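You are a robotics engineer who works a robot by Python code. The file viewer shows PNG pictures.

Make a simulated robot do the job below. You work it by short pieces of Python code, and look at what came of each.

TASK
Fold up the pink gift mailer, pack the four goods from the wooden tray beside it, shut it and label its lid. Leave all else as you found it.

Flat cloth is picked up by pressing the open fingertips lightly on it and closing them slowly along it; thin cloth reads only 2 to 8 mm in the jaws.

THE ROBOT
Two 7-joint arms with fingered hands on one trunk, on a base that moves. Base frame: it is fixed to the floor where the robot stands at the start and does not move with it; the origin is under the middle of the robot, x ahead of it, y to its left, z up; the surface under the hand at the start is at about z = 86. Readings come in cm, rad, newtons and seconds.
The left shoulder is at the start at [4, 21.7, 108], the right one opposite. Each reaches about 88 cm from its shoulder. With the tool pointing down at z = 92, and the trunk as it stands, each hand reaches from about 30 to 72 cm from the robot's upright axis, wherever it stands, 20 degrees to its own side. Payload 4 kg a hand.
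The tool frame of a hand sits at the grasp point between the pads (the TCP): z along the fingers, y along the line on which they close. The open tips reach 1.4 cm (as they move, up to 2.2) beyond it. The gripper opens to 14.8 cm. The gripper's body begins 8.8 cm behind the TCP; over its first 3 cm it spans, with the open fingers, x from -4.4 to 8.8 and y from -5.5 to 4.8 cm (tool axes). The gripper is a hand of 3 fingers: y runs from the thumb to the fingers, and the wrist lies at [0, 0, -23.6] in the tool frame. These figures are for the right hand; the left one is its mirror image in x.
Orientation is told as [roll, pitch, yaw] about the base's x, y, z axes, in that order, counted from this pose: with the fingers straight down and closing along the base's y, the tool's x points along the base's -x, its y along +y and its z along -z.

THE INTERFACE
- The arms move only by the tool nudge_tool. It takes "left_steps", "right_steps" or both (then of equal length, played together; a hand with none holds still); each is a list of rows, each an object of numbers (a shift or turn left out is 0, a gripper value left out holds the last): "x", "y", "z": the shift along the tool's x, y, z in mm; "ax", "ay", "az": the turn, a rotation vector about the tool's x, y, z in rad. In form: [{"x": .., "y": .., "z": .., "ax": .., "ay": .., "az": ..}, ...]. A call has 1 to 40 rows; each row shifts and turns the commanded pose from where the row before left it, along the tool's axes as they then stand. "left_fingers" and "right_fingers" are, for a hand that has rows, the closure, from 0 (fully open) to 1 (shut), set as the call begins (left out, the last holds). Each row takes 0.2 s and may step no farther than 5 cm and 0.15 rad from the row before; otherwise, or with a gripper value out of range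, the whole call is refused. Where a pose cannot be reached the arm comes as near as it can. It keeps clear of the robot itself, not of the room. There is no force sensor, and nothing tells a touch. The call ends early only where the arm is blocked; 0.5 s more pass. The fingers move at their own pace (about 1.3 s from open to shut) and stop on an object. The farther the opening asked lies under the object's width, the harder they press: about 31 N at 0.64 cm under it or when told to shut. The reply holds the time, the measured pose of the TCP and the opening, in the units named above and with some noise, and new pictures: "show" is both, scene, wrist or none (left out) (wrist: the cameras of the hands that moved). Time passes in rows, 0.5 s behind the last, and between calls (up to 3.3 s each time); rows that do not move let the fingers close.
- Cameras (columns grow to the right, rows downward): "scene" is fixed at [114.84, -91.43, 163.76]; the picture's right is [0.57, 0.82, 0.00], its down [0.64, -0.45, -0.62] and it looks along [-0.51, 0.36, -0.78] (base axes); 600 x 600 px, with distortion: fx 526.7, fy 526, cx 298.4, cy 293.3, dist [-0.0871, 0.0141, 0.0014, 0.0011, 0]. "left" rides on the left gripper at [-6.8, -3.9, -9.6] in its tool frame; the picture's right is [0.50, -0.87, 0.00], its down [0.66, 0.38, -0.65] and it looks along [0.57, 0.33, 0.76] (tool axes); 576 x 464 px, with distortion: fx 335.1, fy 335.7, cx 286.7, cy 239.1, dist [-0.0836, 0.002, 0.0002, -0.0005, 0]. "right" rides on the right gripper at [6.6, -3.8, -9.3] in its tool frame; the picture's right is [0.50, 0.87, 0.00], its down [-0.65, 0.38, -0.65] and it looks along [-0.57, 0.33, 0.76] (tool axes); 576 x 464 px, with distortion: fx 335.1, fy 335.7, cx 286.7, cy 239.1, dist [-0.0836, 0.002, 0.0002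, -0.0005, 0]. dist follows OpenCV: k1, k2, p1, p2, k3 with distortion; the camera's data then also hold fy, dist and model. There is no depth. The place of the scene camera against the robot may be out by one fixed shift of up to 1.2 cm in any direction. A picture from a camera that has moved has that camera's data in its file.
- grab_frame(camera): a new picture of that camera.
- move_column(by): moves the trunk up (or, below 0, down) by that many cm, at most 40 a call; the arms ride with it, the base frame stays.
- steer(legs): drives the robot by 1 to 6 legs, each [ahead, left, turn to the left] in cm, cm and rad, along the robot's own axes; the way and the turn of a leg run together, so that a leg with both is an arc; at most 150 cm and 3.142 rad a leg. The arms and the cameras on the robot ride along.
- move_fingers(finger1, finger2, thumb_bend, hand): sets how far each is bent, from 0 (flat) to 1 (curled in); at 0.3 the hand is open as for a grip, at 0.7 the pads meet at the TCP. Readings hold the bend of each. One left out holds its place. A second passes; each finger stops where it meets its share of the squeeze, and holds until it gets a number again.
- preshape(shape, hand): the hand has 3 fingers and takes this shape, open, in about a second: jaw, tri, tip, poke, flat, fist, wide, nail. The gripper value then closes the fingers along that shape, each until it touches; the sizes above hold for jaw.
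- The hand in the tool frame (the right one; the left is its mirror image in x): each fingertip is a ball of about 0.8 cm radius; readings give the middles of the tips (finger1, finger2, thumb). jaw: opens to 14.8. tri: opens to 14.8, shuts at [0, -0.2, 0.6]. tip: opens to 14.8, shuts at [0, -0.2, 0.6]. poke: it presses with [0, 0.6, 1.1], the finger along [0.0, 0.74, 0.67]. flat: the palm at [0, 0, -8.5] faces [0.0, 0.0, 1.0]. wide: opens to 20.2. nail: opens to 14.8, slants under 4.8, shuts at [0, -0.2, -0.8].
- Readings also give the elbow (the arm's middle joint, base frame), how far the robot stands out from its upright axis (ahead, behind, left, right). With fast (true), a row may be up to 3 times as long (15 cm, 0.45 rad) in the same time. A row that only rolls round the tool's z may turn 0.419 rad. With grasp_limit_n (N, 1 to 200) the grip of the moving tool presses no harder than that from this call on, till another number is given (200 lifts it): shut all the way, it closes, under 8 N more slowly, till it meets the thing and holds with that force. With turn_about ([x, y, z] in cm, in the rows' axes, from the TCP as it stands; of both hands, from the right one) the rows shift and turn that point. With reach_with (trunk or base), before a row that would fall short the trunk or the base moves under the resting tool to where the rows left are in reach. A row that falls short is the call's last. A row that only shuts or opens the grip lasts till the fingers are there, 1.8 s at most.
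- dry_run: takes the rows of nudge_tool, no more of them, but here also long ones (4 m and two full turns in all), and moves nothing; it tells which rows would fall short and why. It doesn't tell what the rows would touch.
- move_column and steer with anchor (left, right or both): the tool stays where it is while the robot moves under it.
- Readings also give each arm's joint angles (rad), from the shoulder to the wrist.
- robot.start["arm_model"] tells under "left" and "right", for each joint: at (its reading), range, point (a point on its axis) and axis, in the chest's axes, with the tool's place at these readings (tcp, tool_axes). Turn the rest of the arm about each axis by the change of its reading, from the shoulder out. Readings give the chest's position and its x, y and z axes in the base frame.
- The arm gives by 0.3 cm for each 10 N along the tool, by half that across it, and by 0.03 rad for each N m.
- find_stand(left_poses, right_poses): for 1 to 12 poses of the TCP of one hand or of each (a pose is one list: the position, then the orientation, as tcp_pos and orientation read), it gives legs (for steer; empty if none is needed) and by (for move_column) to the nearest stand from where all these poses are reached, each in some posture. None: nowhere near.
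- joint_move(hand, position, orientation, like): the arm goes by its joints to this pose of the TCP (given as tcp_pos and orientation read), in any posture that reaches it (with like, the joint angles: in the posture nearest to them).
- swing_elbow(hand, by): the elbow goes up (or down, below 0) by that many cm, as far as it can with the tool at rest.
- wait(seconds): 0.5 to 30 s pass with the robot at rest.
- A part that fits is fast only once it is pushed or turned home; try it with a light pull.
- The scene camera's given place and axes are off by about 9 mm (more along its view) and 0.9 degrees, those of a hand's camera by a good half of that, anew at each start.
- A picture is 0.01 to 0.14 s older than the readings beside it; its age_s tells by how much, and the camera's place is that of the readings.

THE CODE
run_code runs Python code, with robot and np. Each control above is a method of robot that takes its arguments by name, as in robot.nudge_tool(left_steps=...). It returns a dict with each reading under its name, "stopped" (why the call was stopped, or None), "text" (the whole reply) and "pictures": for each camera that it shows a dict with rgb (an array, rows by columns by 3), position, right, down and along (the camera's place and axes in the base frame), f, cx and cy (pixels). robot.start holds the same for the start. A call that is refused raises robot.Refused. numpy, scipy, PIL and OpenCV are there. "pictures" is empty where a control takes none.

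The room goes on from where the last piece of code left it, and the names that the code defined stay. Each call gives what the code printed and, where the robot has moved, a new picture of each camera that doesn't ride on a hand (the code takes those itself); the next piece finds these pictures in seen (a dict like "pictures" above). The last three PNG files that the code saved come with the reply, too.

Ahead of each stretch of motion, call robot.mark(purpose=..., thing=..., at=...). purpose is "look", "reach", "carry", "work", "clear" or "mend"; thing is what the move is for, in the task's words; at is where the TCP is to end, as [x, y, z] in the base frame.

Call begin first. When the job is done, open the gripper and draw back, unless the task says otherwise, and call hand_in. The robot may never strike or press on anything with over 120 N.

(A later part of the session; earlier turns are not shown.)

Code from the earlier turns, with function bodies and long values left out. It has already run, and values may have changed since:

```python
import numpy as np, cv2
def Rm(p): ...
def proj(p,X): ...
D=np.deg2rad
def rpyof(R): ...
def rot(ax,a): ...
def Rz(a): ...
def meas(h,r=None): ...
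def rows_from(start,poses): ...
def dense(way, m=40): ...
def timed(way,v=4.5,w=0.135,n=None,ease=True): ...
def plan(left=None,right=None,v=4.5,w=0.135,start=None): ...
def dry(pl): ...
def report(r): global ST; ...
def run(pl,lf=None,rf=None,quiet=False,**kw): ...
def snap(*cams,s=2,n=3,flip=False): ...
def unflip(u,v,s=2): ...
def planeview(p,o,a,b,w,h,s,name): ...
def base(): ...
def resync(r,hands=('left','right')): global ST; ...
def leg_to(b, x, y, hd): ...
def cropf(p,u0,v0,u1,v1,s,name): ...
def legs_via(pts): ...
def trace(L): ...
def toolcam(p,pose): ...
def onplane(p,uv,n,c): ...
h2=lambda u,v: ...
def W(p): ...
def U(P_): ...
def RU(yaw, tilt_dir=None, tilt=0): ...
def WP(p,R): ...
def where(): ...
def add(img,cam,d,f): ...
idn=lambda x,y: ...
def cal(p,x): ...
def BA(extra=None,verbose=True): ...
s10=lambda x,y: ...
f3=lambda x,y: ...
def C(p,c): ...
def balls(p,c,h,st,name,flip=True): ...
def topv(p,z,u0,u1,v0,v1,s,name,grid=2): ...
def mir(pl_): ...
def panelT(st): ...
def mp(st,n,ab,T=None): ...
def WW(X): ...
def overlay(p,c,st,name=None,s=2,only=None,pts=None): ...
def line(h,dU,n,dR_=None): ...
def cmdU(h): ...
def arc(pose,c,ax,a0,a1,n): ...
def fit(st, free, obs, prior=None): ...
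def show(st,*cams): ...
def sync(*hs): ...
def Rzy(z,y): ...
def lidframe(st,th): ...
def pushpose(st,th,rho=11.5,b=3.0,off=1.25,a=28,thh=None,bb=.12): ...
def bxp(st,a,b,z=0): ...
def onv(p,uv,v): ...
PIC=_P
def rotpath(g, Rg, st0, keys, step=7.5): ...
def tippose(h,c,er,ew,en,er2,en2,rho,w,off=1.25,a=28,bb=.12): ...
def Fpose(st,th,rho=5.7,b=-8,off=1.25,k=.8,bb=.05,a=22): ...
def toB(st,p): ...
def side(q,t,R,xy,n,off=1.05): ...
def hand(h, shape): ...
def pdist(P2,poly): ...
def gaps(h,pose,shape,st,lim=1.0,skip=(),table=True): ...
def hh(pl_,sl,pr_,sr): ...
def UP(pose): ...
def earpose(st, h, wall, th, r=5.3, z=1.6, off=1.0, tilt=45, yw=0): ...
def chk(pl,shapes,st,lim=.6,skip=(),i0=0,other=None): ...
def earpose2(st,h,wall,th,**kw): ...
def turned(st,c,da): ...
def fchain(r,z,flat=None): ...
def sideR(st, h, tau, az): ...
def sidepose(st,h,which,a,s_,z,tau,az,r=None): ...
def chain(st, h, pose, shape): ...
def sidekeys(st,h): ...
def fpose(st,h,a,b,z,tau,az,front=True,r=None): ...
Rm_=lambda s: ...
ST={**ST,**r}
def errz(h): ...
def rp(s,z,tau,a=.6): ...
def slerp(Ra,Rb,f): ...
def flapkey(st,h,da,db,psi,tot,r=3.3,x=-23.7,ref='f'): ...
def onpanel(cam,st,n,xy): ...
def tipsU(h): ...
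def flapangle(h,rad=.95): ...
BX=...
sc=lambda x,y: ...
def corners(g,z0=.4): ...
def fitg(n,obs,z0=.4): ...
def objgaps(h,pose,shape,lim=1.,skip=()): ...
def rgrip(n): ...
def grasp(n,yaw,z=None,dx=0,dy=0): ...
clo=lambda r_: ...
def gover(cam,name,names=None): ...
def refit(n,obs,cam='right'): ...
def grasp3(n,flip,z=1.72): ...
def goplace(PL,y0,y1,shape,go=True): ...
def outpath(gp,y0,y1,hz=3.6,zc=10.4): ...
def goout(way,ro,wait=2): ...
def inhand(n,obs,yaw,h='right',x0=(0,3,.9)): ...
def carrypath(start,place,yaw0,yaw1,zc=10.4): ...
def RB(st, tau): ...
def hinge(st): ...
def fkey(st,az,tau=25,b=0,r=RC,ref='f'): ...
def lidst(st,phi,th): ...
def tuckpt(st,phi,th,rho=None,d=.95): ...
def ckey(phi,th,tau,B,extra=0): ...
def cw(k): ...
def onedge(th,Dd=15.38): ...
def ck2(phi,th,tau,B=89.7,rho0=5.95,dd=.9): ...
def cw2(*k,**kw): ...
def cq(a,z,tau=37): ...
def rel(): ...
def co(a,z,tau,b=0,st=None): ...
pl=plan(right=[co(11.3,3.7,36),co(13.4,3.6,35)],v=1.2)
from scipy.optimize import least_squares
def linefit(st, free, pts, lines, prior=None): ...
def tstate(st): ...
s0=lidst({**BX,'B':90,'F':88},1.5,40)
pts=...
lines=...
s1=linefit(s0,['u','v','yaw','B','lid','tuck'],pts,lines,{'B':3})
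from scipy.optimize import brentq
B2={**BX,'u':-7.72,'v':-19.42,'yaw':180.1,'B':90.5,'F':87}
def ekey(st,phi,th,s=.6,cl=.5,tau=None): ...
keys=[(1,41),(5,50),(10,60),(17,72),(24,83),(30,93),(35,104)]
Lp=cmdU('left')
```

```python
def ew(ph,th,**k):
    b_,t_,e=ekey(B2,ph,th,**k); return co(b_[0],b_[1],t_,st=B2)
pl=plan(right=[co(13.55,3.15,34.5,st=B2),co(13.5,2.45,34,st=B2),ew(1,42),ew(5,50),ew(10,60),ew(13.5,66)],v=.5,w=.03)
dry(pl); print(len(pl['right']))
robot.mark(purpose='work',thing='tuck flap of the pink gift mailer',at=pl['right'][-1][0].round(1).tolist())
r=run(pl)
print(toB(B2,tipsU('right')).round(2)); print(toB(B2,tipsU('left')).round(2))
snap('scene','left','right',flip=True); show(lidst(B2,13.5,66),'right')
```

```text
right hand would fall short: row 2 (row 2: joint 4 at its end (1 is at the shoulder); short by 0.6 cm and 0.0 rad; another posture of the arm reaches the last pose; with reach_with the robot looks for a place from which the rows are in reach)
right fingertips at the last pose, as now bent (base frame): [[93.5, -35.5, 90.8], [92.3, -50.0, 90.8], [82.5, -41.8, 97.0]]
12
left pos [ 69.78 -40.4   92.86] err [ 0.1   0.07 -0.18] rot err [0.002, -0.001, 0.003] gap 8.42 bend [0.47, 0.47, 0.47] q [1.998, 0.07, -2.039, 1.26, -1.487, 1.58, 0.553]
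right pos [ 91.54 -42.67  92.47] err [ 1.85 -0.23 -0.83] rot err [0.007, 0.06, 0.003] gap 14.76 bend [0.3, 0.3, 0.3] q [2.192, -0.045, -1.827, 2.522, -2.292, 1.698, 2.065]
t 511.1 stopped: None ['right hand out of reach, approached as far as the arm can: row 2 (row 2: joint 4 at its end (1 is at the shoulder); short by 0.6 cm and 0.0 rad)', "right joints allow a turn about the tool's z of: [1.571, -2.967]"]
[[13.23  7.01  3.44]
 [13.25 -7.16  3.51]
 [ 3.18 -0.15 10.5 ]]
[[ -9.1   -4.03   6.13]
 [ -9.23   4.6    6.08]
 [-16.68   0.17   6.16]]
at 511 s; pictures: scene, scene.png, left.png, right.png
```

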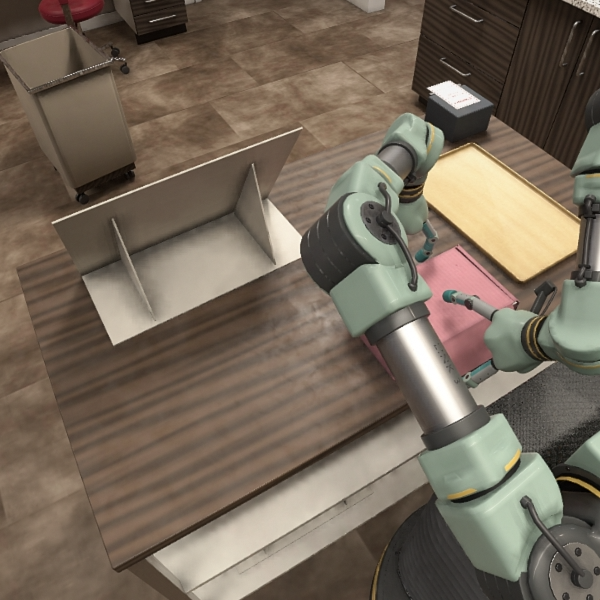

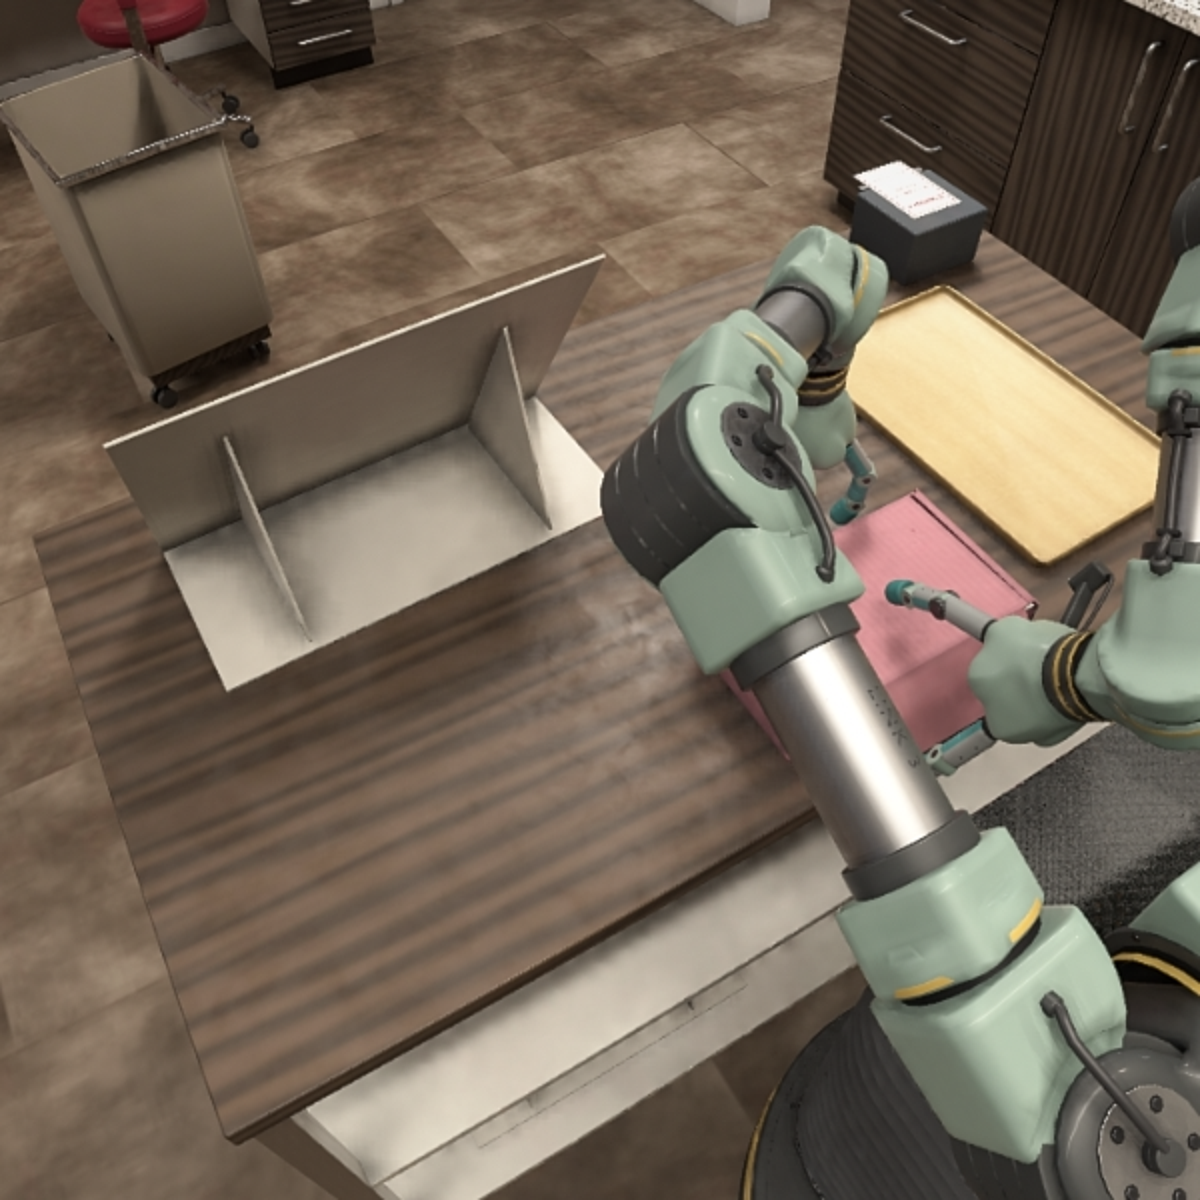

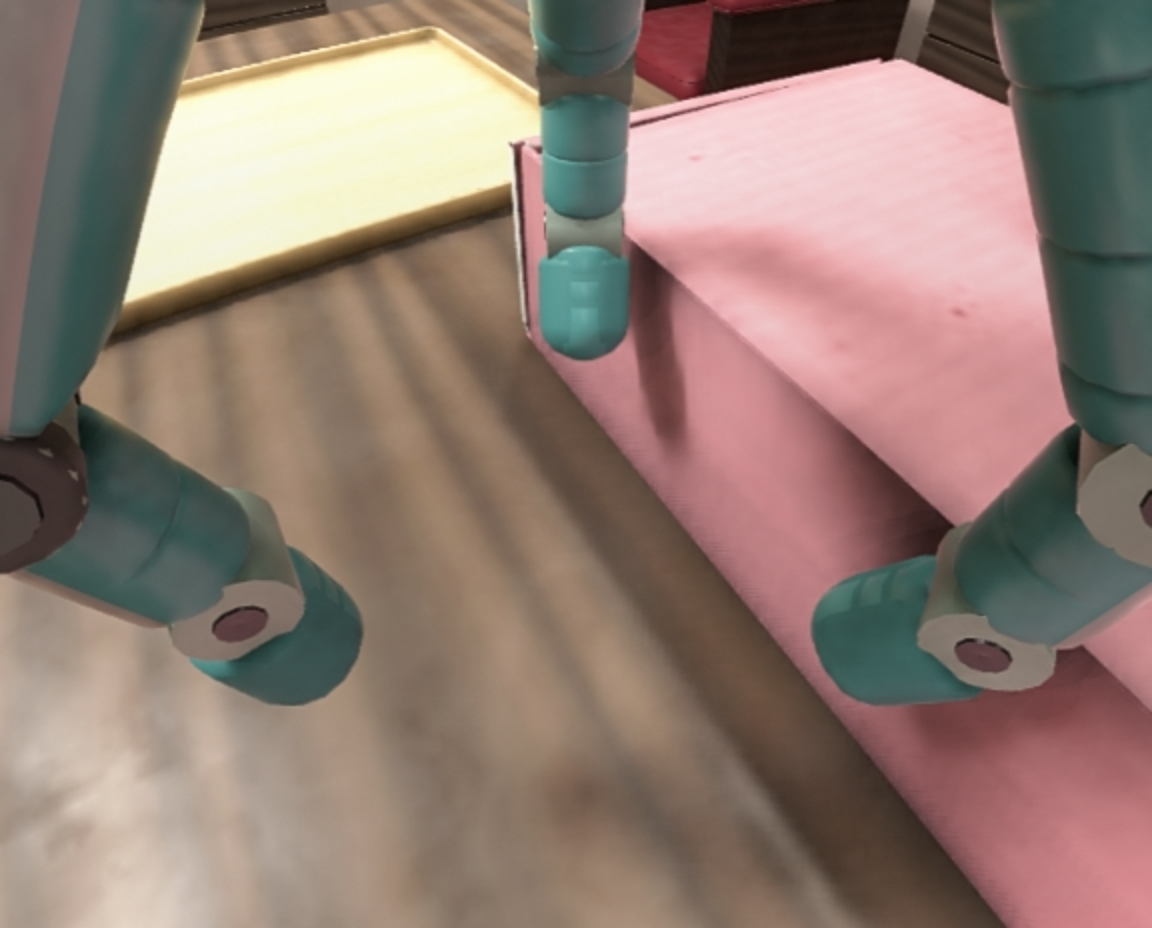

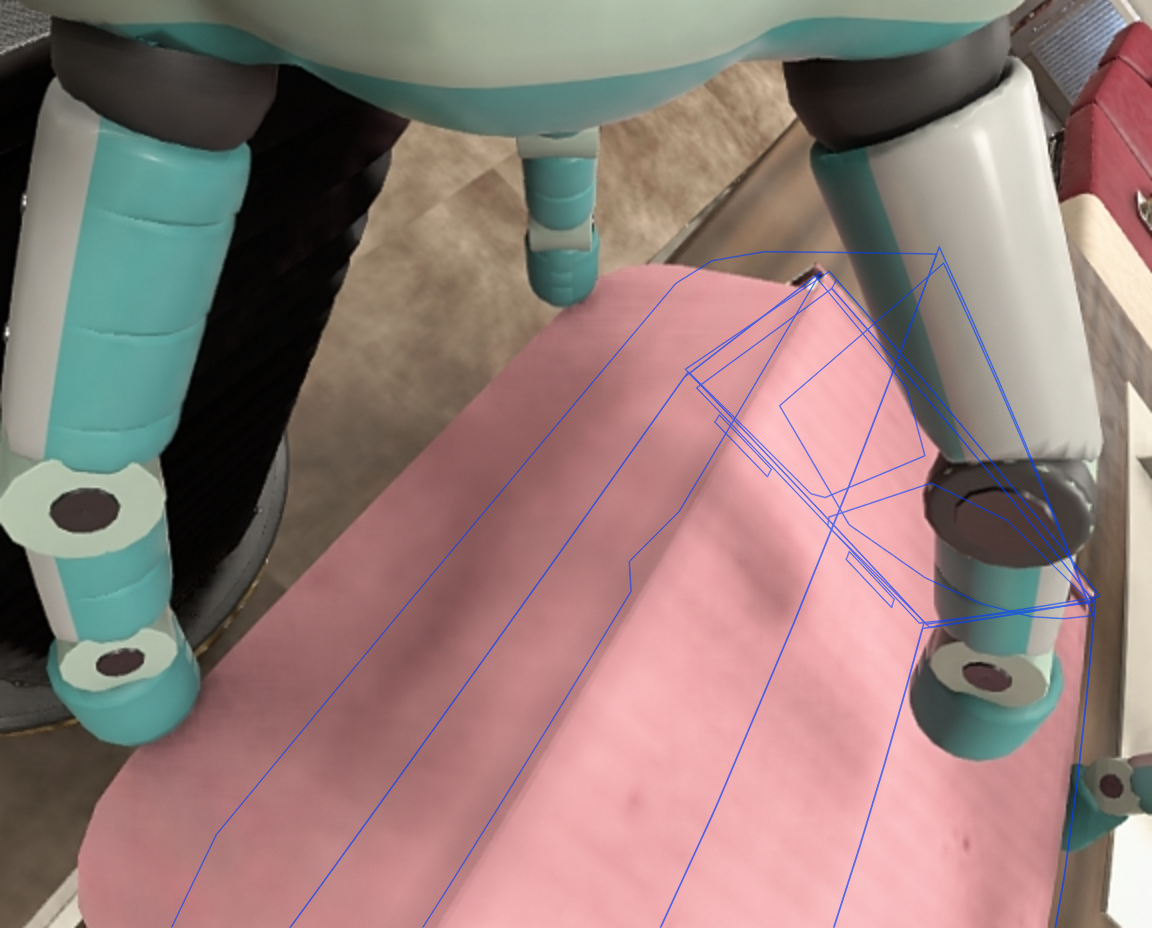

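```python
robot.mark(purpose='reach',thing='tuck flap of the pink gift mailer',at=meas('right')[0].round(1).tolist())
r=robot.move_column(by=-8,anchor='both'); ST={**ST,**r}; print(r['text'])
print(toB(B2,tipsU('right')).round(2)); print(toB(B2,tipsU('left')).round(2))
```

```text
clock: 513.0
left_tcp_pos: [69.64, -40.45, 93.13]
left_orientation: [-0.001, 0.003, -1.656]
left_finger_gap: 8.42
left_shape: jaw
left_bend: [0.47, 0.47, 0.47]
left_fingertips: [[-4.28, 2.55, 0.58], [4.35, 2.46, 0.65], [-0.04, -5.01, 0.56]]
left_joint angles: [2.117, 0.042, -2.026, 1.141, -1.442, 1.756, 0.391]
left_elbow: [86.49, -62.96, 118.0]
right_tcp_pos: [91.45, -42.7, 92.64]
right_orientation: [-0.604, 0.003, -1.66]
right_finger_gap: 14.76
right_shape: jaw
right_bend: [0.3, 0.3, 0.3]
right_fingertips: [[7.09, 4.14, 0.53], [-7.11, 4.08, 0.58], [-0.06, -8.15, 0.58]]
right_joint angles: [2.349, 0.086, -1.665, 2.433, -2.021, 1.667, 1.833]
right_elbow: [95.95, -21.1, 125.72]
trunk travel left (down, up): [-17.0, 33.6]
robot x, y, heading: [124.6, -45.4, 3.057]
stands out: [62.9, 27.6, 28.4, 29.0]
chest position: [124.0, -45.61, 100.08]
chest axes: [[-0.9963, 0.0859, -0.004], [-0.0859, -0.9963, 0.0], [-0.004, 0.0004, 1.0]]
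[[13.22  7.    3.73]
 [13.16 -7.2   3.68]
 [ 3.08 -0.18 10.65]]
[[ -9.23  -4.09   6.4 ]
 [ -9.37   4.54   6.35]
 [-16.82   0.11   6.44]]
at 513 s; pictures: scene
```

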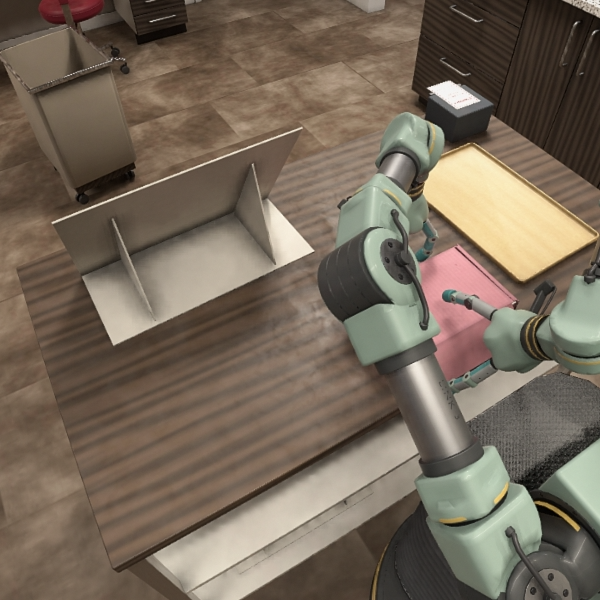

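```python
sync('left','right')
def ok(pl):
    r=dry(pl); return r['text'].startswith('every row is in reach')
pl=plan(right=[co(13.55,3.1,34.5,st=B2),co(13.5,2.45,34,st=B2),ew(1,42),ew(5,50),ew(10,60),ew(13.5,66)],v=.5,w=.03)
if ok(pl):
    robot.mark(purpose='work',thing='tuck flap of the pink gift mailer',at=pl['right'][-1][0].round(1).tolist())
    r=run(pl)
    print(toB(B2,tipsU('right')).round(2)); print(toB(B2,tipsU('left')).round(2))
    snap('scene','left','right',flip=True); show(lidst(B2,13.5,66),'right')
```

```text
every row is in reach
right fingertips at the last pose, as now bent (base frame): [[93.4, -35.6, 90.5], [92.2, -49.8, 90.6], [82.3, -41.7, 97.0]]
left pos [ 69.75 -40.41  92.94] err [ 0.11  0.04 -0.19] rot err [-0.001, -0.002, -0.0] gap 8.42 bend [0.47, 0.47, 0.47] q [2.117, 0.042, -2.028, 1.143, -1.442, 1.754, 0.393]
right pos [ 89.61 -42.43  93.18] err [-0.08  0.01 -0.12] rot err [-0.0, 0.006, 0.0] gap 14.64 bend [0.3, 0.3, 0.3] q [2.328, 0.147, -1.684, 2.365, -1.983, 1.642, 1.709]
t 515.6 stopped: None ["right joints allow a turn about the tool's z of: [2.094, -4.712]"]
[[11.51  7.09  4.41]
 [11.43 -7.11  4.41]
 [ 1.08 -0.06 10.78]]
[[ -9.13  -4.04   6.21]
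 [ -9.26   4.59   6.16]
 [-16.71   0.16   6.24]]
at 516 s; pictures: scene, scene.png, left.png, right.png
```

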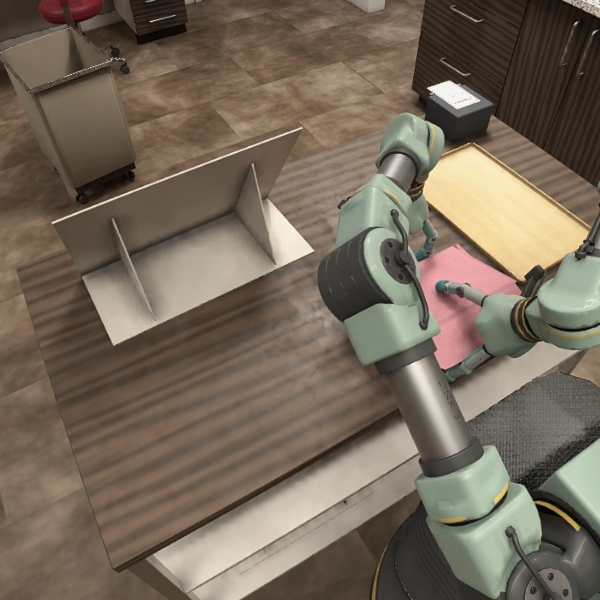

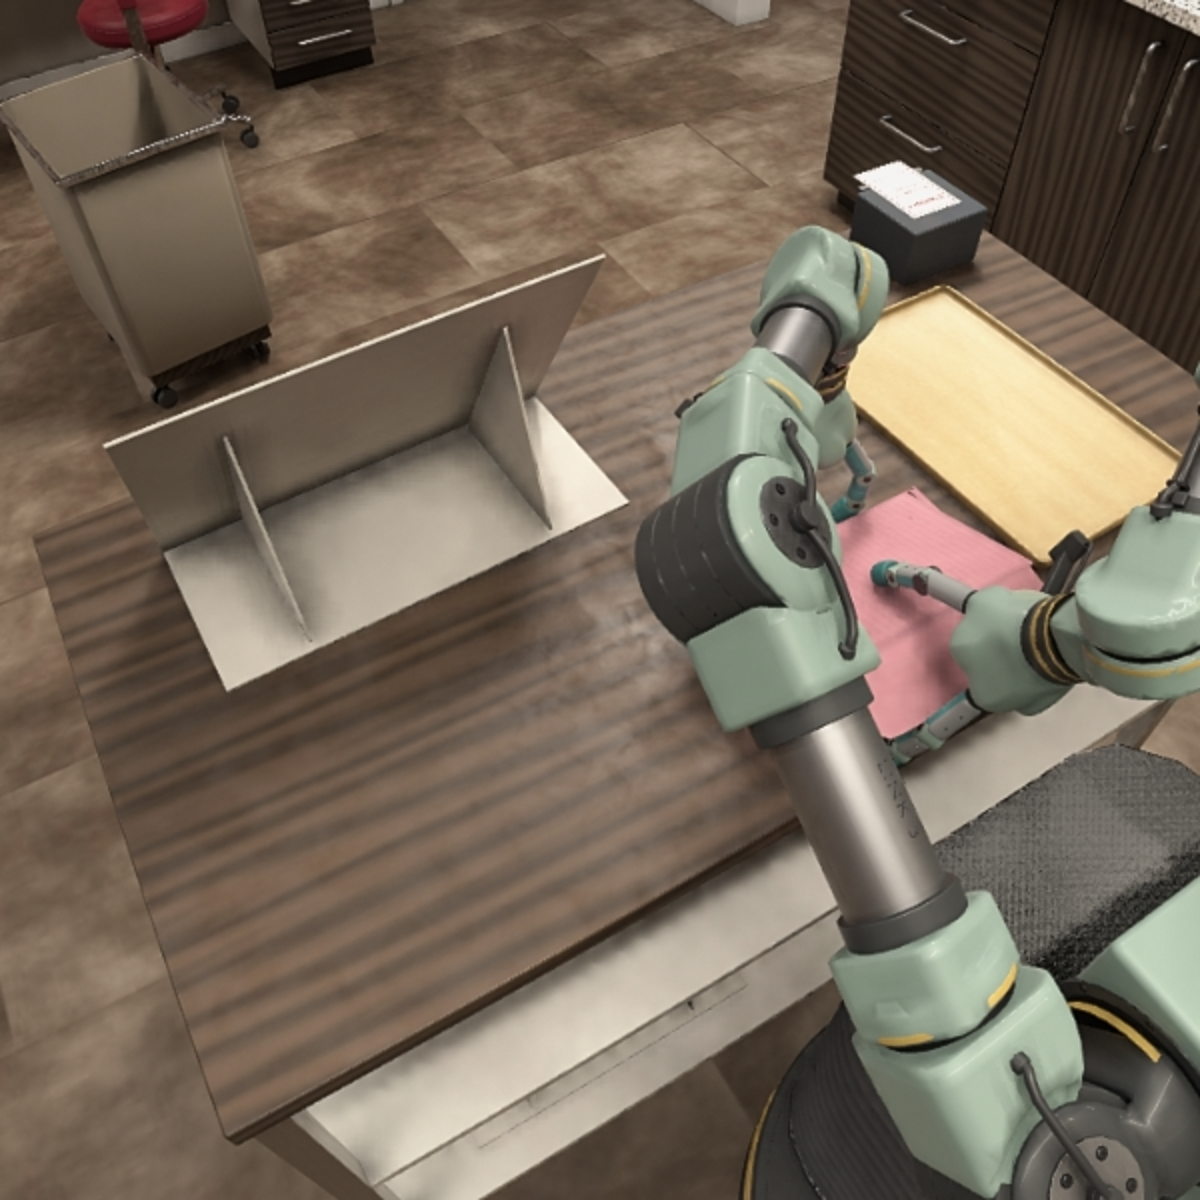

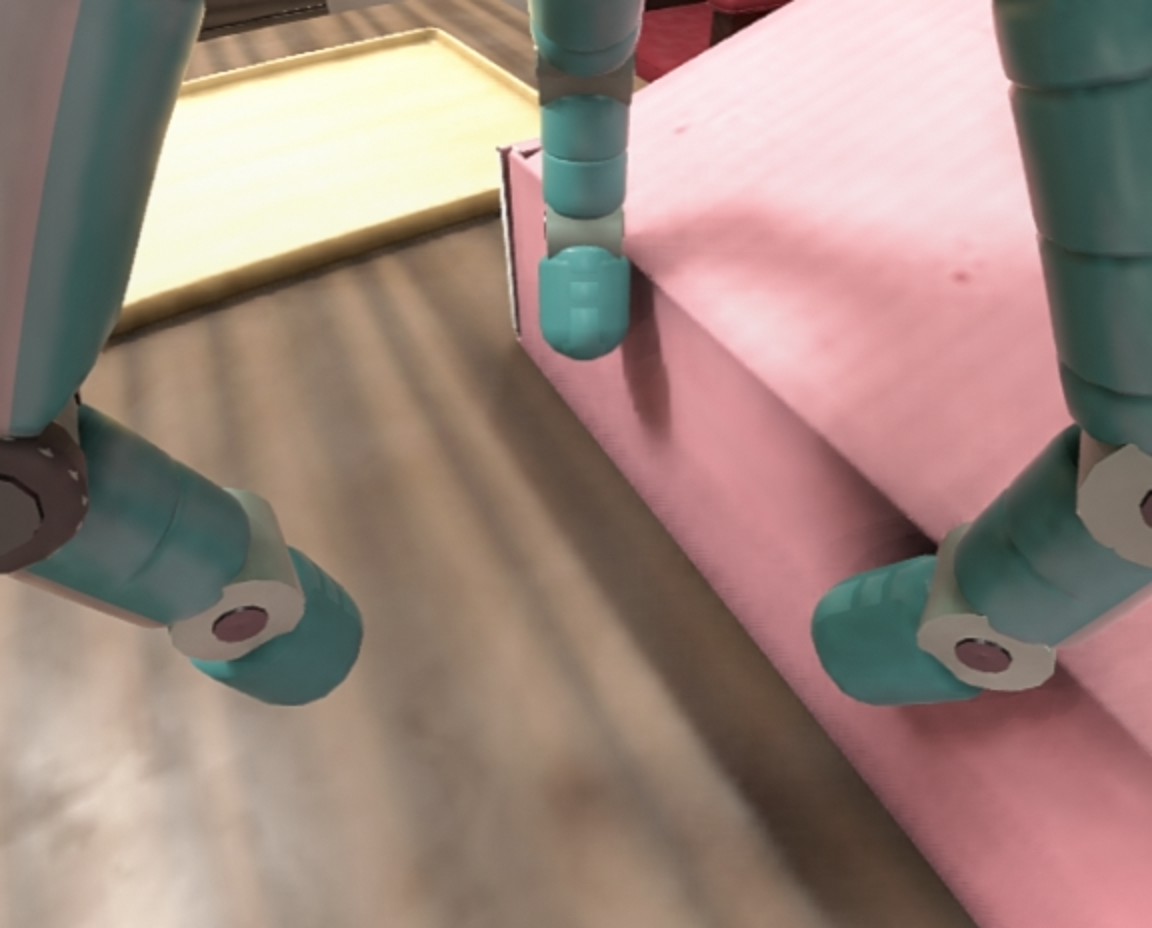

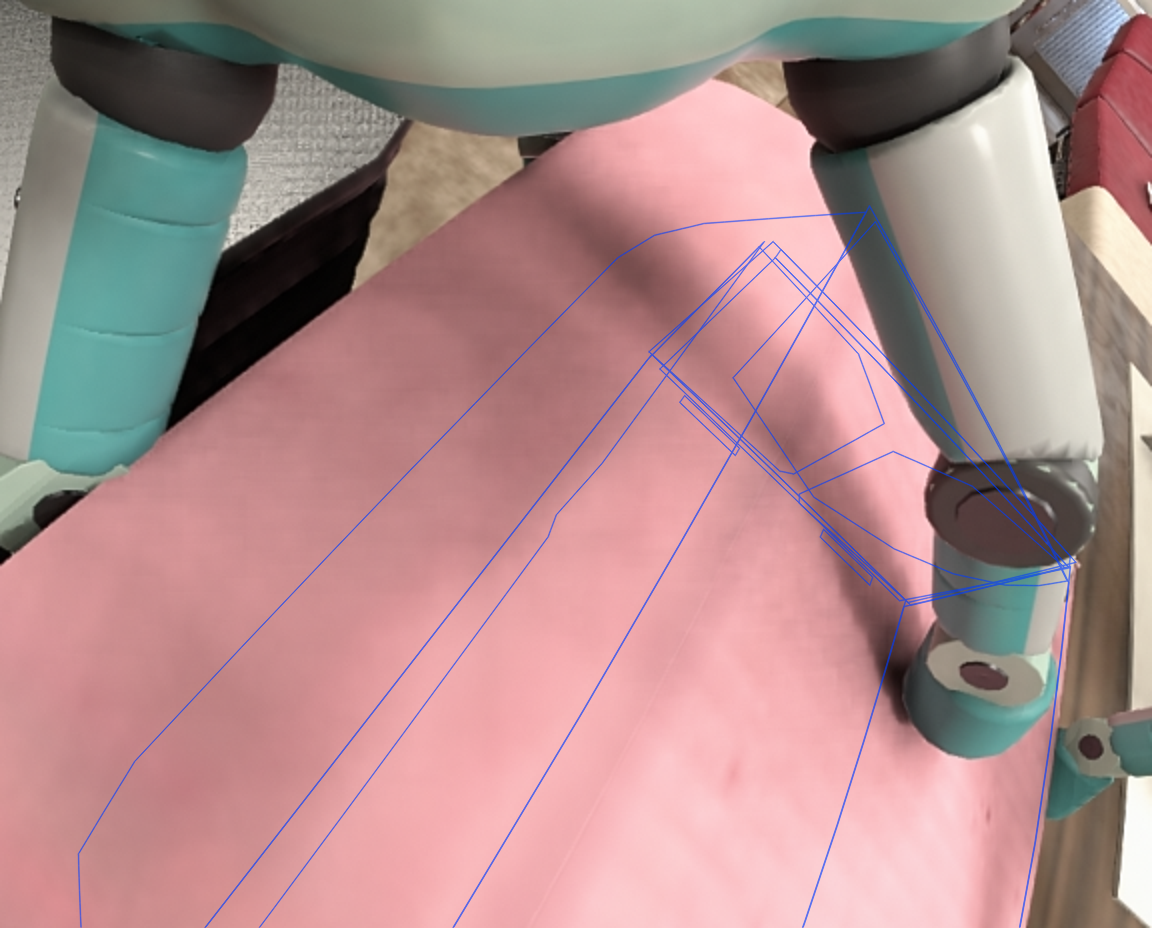

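```python
snap('right',flip=True)
pts=[('left','lid',(-14.8,10.75),(524,158)),('left','oP',(-7.8,19.05),(500,148)),('left','oP',(-7.8,11.85),(519,338))]
lines=[('right','tuck',(-36.35,-8.3),(-36.35,8.3),[(550,151),(350,293),(160,441)]),('right','tuck',(-29.75,-10.35),(-29.75,10.35),[(640,725),(580,835),(535,915)]),('left','lid',(-14.8,10.75),(-29.75,10.75),[(660,78),(790,3)]),('left','base',(-7.65,11.85),(-7.65,-11.85),[(600,445),(800,700),(965,915)])]
s2=linefit(lidst(B2,17,35),['u','v','yaw','B','lid','tuck'],pts,lines,{'B':3,'v':.3,'yaw':1})
BX0=BX; BX=B2
tstate(s2); show(s2,'left'); overlay(PIC['right'],'right',s2,name='right2.png')
print(gaps('right',UP(meas('right')),(8.2,)*3,s2,lim=.8))
```

```text
{'u': (-7.4, 0.07), 'v': (-19.37, 0.11), 'yaw': (179.45, 0.4), 'B': (91.67, 1.18), 'lid': (71.14, 1.75), 'tuck': (27.16, 3.13)}
res [-0.3  0.1  0.6  0.9  1.1 -0.1  0.3  0.2 -0.4  0.2  0.2  0.2 -0.3 -1.   0.6  0.2  0.5  0.   0.2 -0.6  0.4 -0.  -0.1]
phi 17.2 theta 27.2 hinge [-7.76  7.25] crease [ 6.52 11.67] edge [13.02 10.52] F top [7.73 7.29]
{('lid', 'thdist'): 0.16, ('lid', 'thtip'): -0.26, ('tuck', 'f1prox'): -0.26, ('tuck', 'f1mid'): -0.2, ('tuck', 'f2prox'): -0.15, ('tuck', 'f2mid'): -0.11}
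at 516 s; pictures: right.png, left.png, right2.png
```

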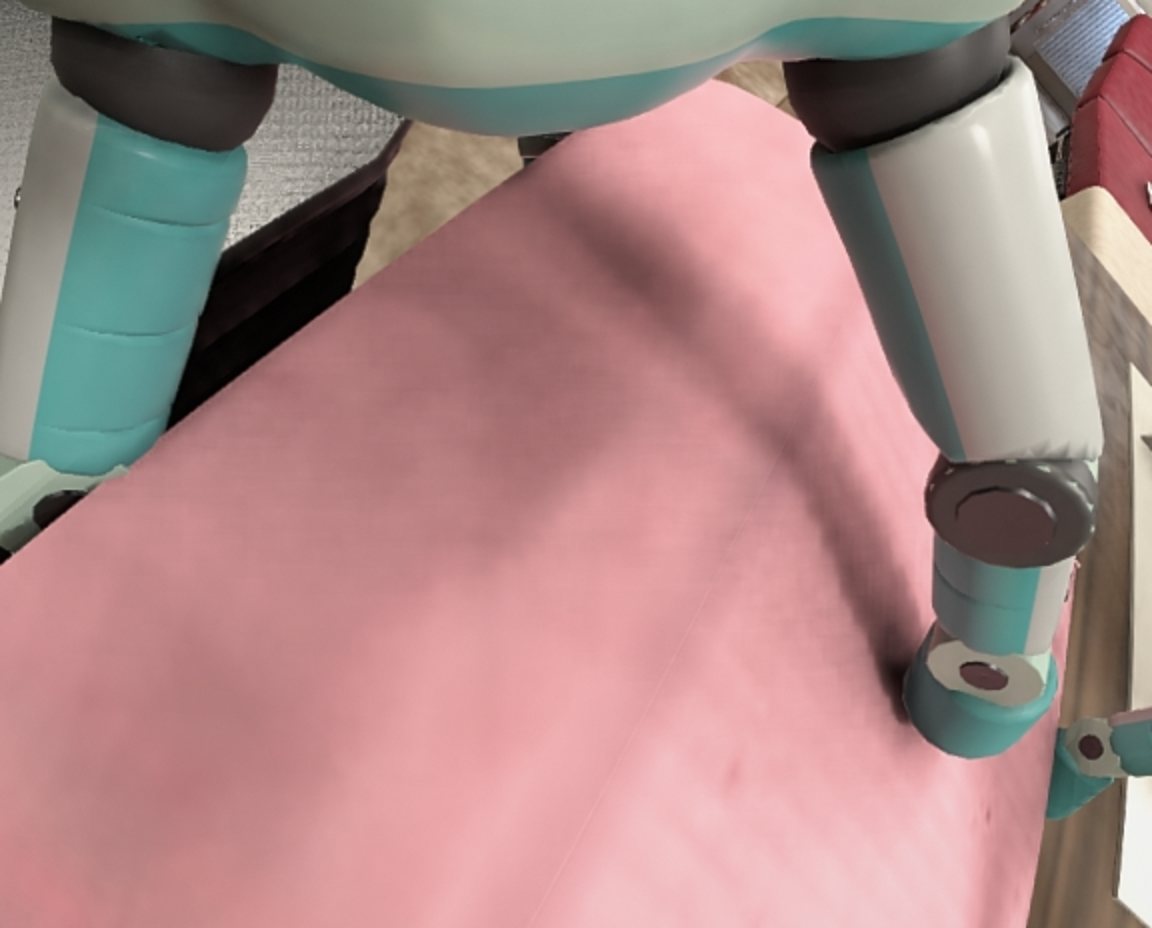

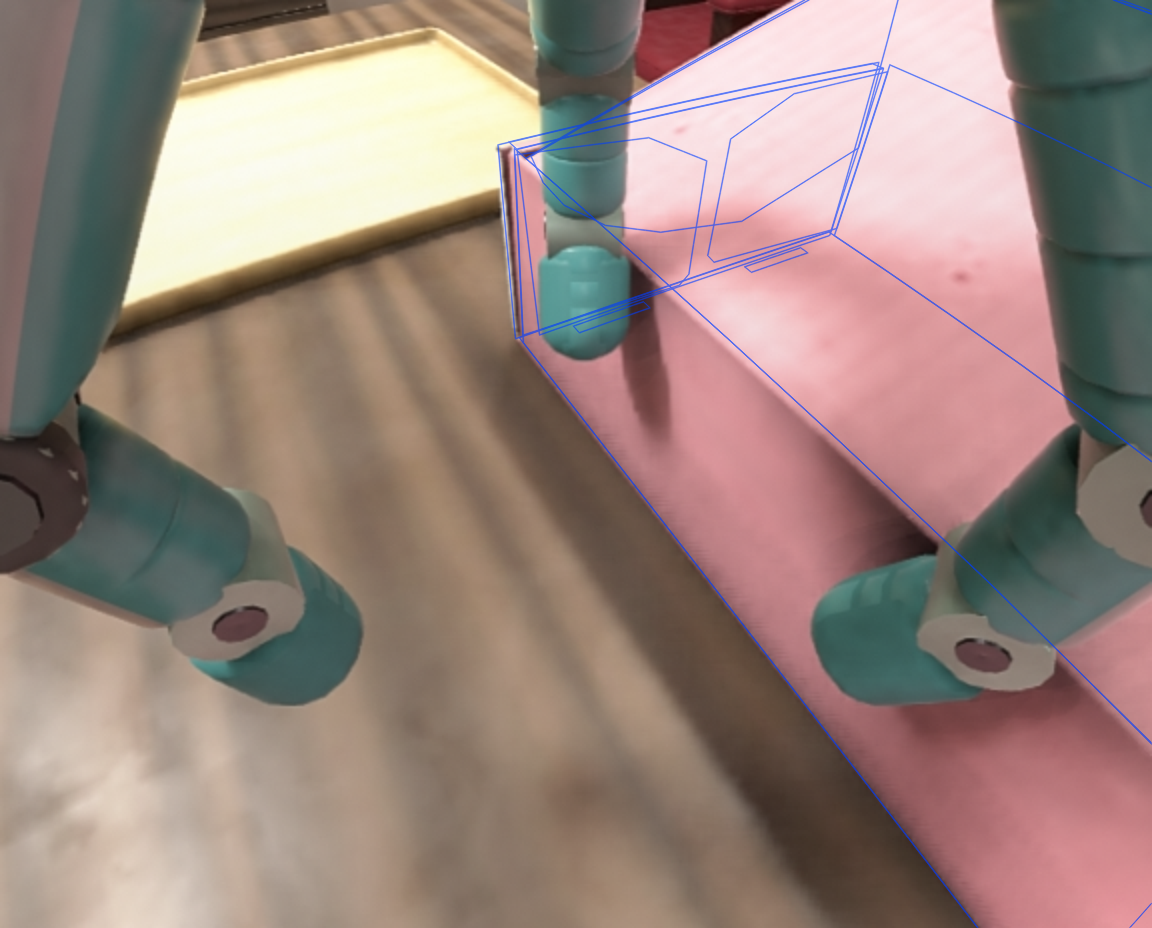

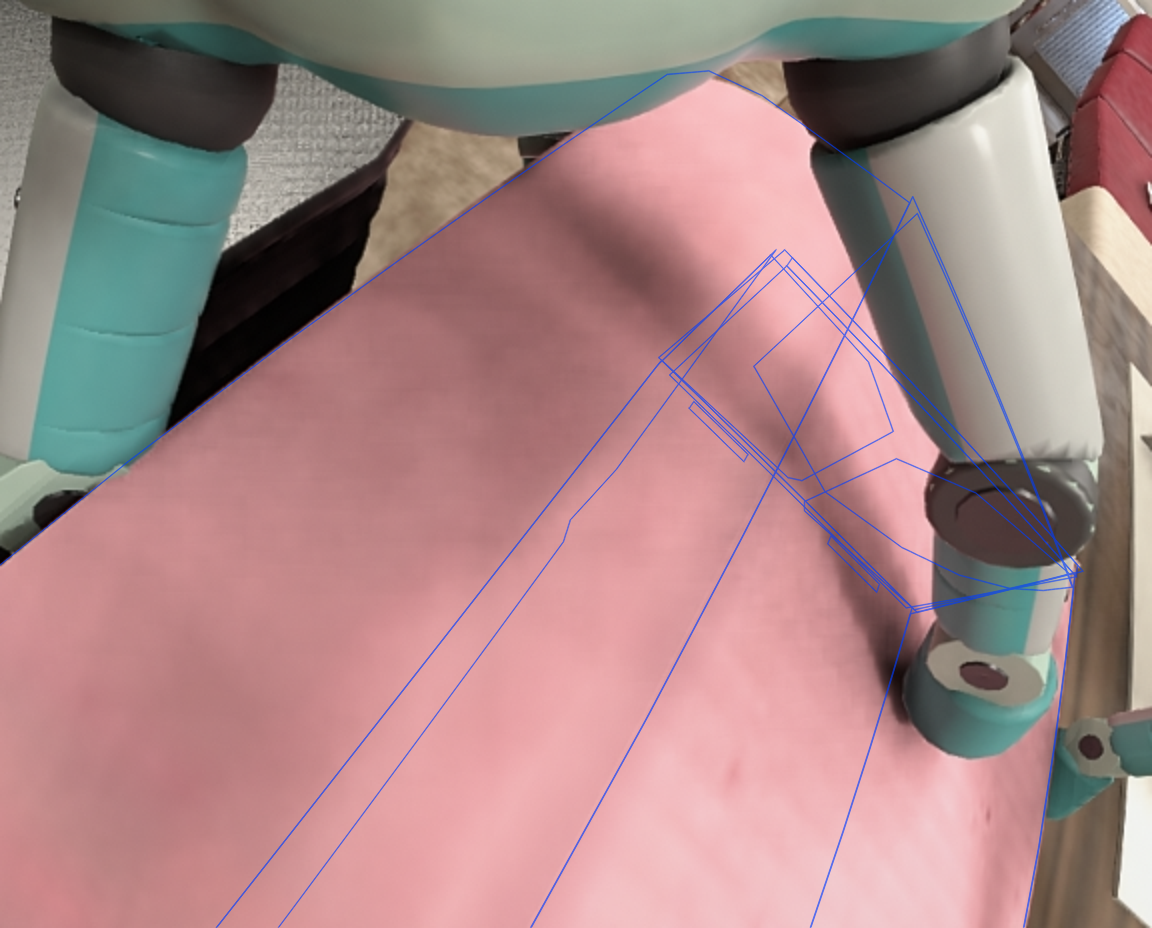

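```python
B3={**B2,'u':-7.4,'v':-19.4,'yaw':179.8,'B':90.5,'F':87}; BX=B3
def tkey(st,phi,s,tau,d=1.0):   # thumb tip at distance s from the hinge along the lid, d above it
    T_=hinge(st)+s*np.array([np.cos(D(phi)),np.sin(D(phi))])+d*np.array([-np.sin(D(phi)),np.cos(D(phi))])
    return T_+12.3*np.array([np.cos(D(tau)),-np.sin(D(tau))])
tt=toB(B3,tipsU('right'))[2][[0,2]]-hinge(B3); print('thumb',np.hypot(*tt),np.rad2deg(np.arctan2(tt[1],tt[0])-np.arcsin(1/np.hypot(*tt))))
tstate(s2)
s2b=lidst(B3,16,27); tstate(s2b)
ws=[]
for s_,t_ in [(10.0,27),(10.3,21),(10.5,15),(10.7,9)]:
    b_=tkey(B3,16,s_,t_); pose=fkey(B3,b_,t_,r=8.2); ws.append(WP(*pose))
    print(b_.round(2),gaps('right',pose,(8.2,)*3,s2b,lim=.9))
pl=plan(right=ws,v=1.0,w=.06)
if ok(pl):
    robot.mark(purpose='mend',thing='tuck flap of the pink gift mailer',at=pl['right'][-1][0].round(1).tolist())
    r=run(pl)
    print(toB(B3,tipsU('right')).round(2)); print(toB(B3,tipsU('left')).round(2))
    snap('scene','left','right',flip=True); overlay(PIC['right'],'right',s2b,name='left.png')
```

```text
thumb 9.659838410192943 15.475704783205874
phi 17.2 theta 27.2 hinge [-7.44  7.25] crease [ 6.84 11.67] edge [13.34 10.52] F top [8.04 7.29]
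phi 16.0 theta 27 hinge [-7.59  7.25] crease [ 6.78 11.37] edge [13.26 10.11] F top [8.03 7.29]
[12.71  5.38] {('lid', 'thdist'): 0.36, ('lid', 'thtip'): -0.11, ('tuck', 'f1mid'): 0.13, ('tuck', 'f2mid'): 0.13}
[13.52  6.64] {('lid', 'thdist'): 0.41, ('lid', 'thtip'): -0.11, ('tuck', 'f1mid'): 0.17, ('tuck', 'f1dist'): 0.55, ('tuck', 'f2mid'): 0.17, ('tuck', 'f2dist'): 0.55}
[14.11  7.92] {('lid', 'thdist'): 0.45, ('lid', 'thtip'): -0.11, ('tuck', 'f1mid'): 0.7, ('tuck', 'f1dist'): 0.27, ('tuck', 'f2mid'): 0.7, ('tuck', 'f2dist'): 0.27}
[14.57  9.24] {('lid', 'thdist'): 0.48, ('lid', 'thtip'): -0.11, ('tuck', 'f1dist'): 0.38, ('tuck', 'f1tip'): 0.47, ('tuck', 'f2dist'): 0.38, ('tuck', 'f2tip'): 0.47}
every row is in reach
right fingertips at the last pose, as now bent (base frame): [[96.2, -36.0, 95.2], [94.8, -50.1, 95.3], [83.5, -41.9, 97.2]]
left pos [ 69.73 -40.39  92.93] err [ 0.09  0.06 -0.2 ] rot err [-0.001, -0.002, -0.0] gap 8.42 bend [0.47, 0.47, 0.47] q [2.117, 0.042, -2.026, 1.145, -1.442, 1.754, 0.393]
right pos [ 91.69 -42.7   96.52] err [ 0.06 -0.01 -0.09] rot err [-0.003, -0.001, -0.004] gap 14.81 bend [0.3, 0.3, 0.3] q [2.26, 0.248, -1.587, 2.086, -1.588, 1.71, 1.286]
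t 517.6 stopped: None ["right joints allow a turn about the tool's z of: [1.745, -4.189]"]
[[14.71  7.07  9.19]
 [14.59 -7.13  9.19]
 [ 2.44  0.01 11.04]]
[[ -8.81  -4.05   6.2 ]
 [ -8.99   4.58   6.15]
 [-16.41   0.11   6.23]]
at 518 s; pictures: scene, scene.png, right.png, left.png
```

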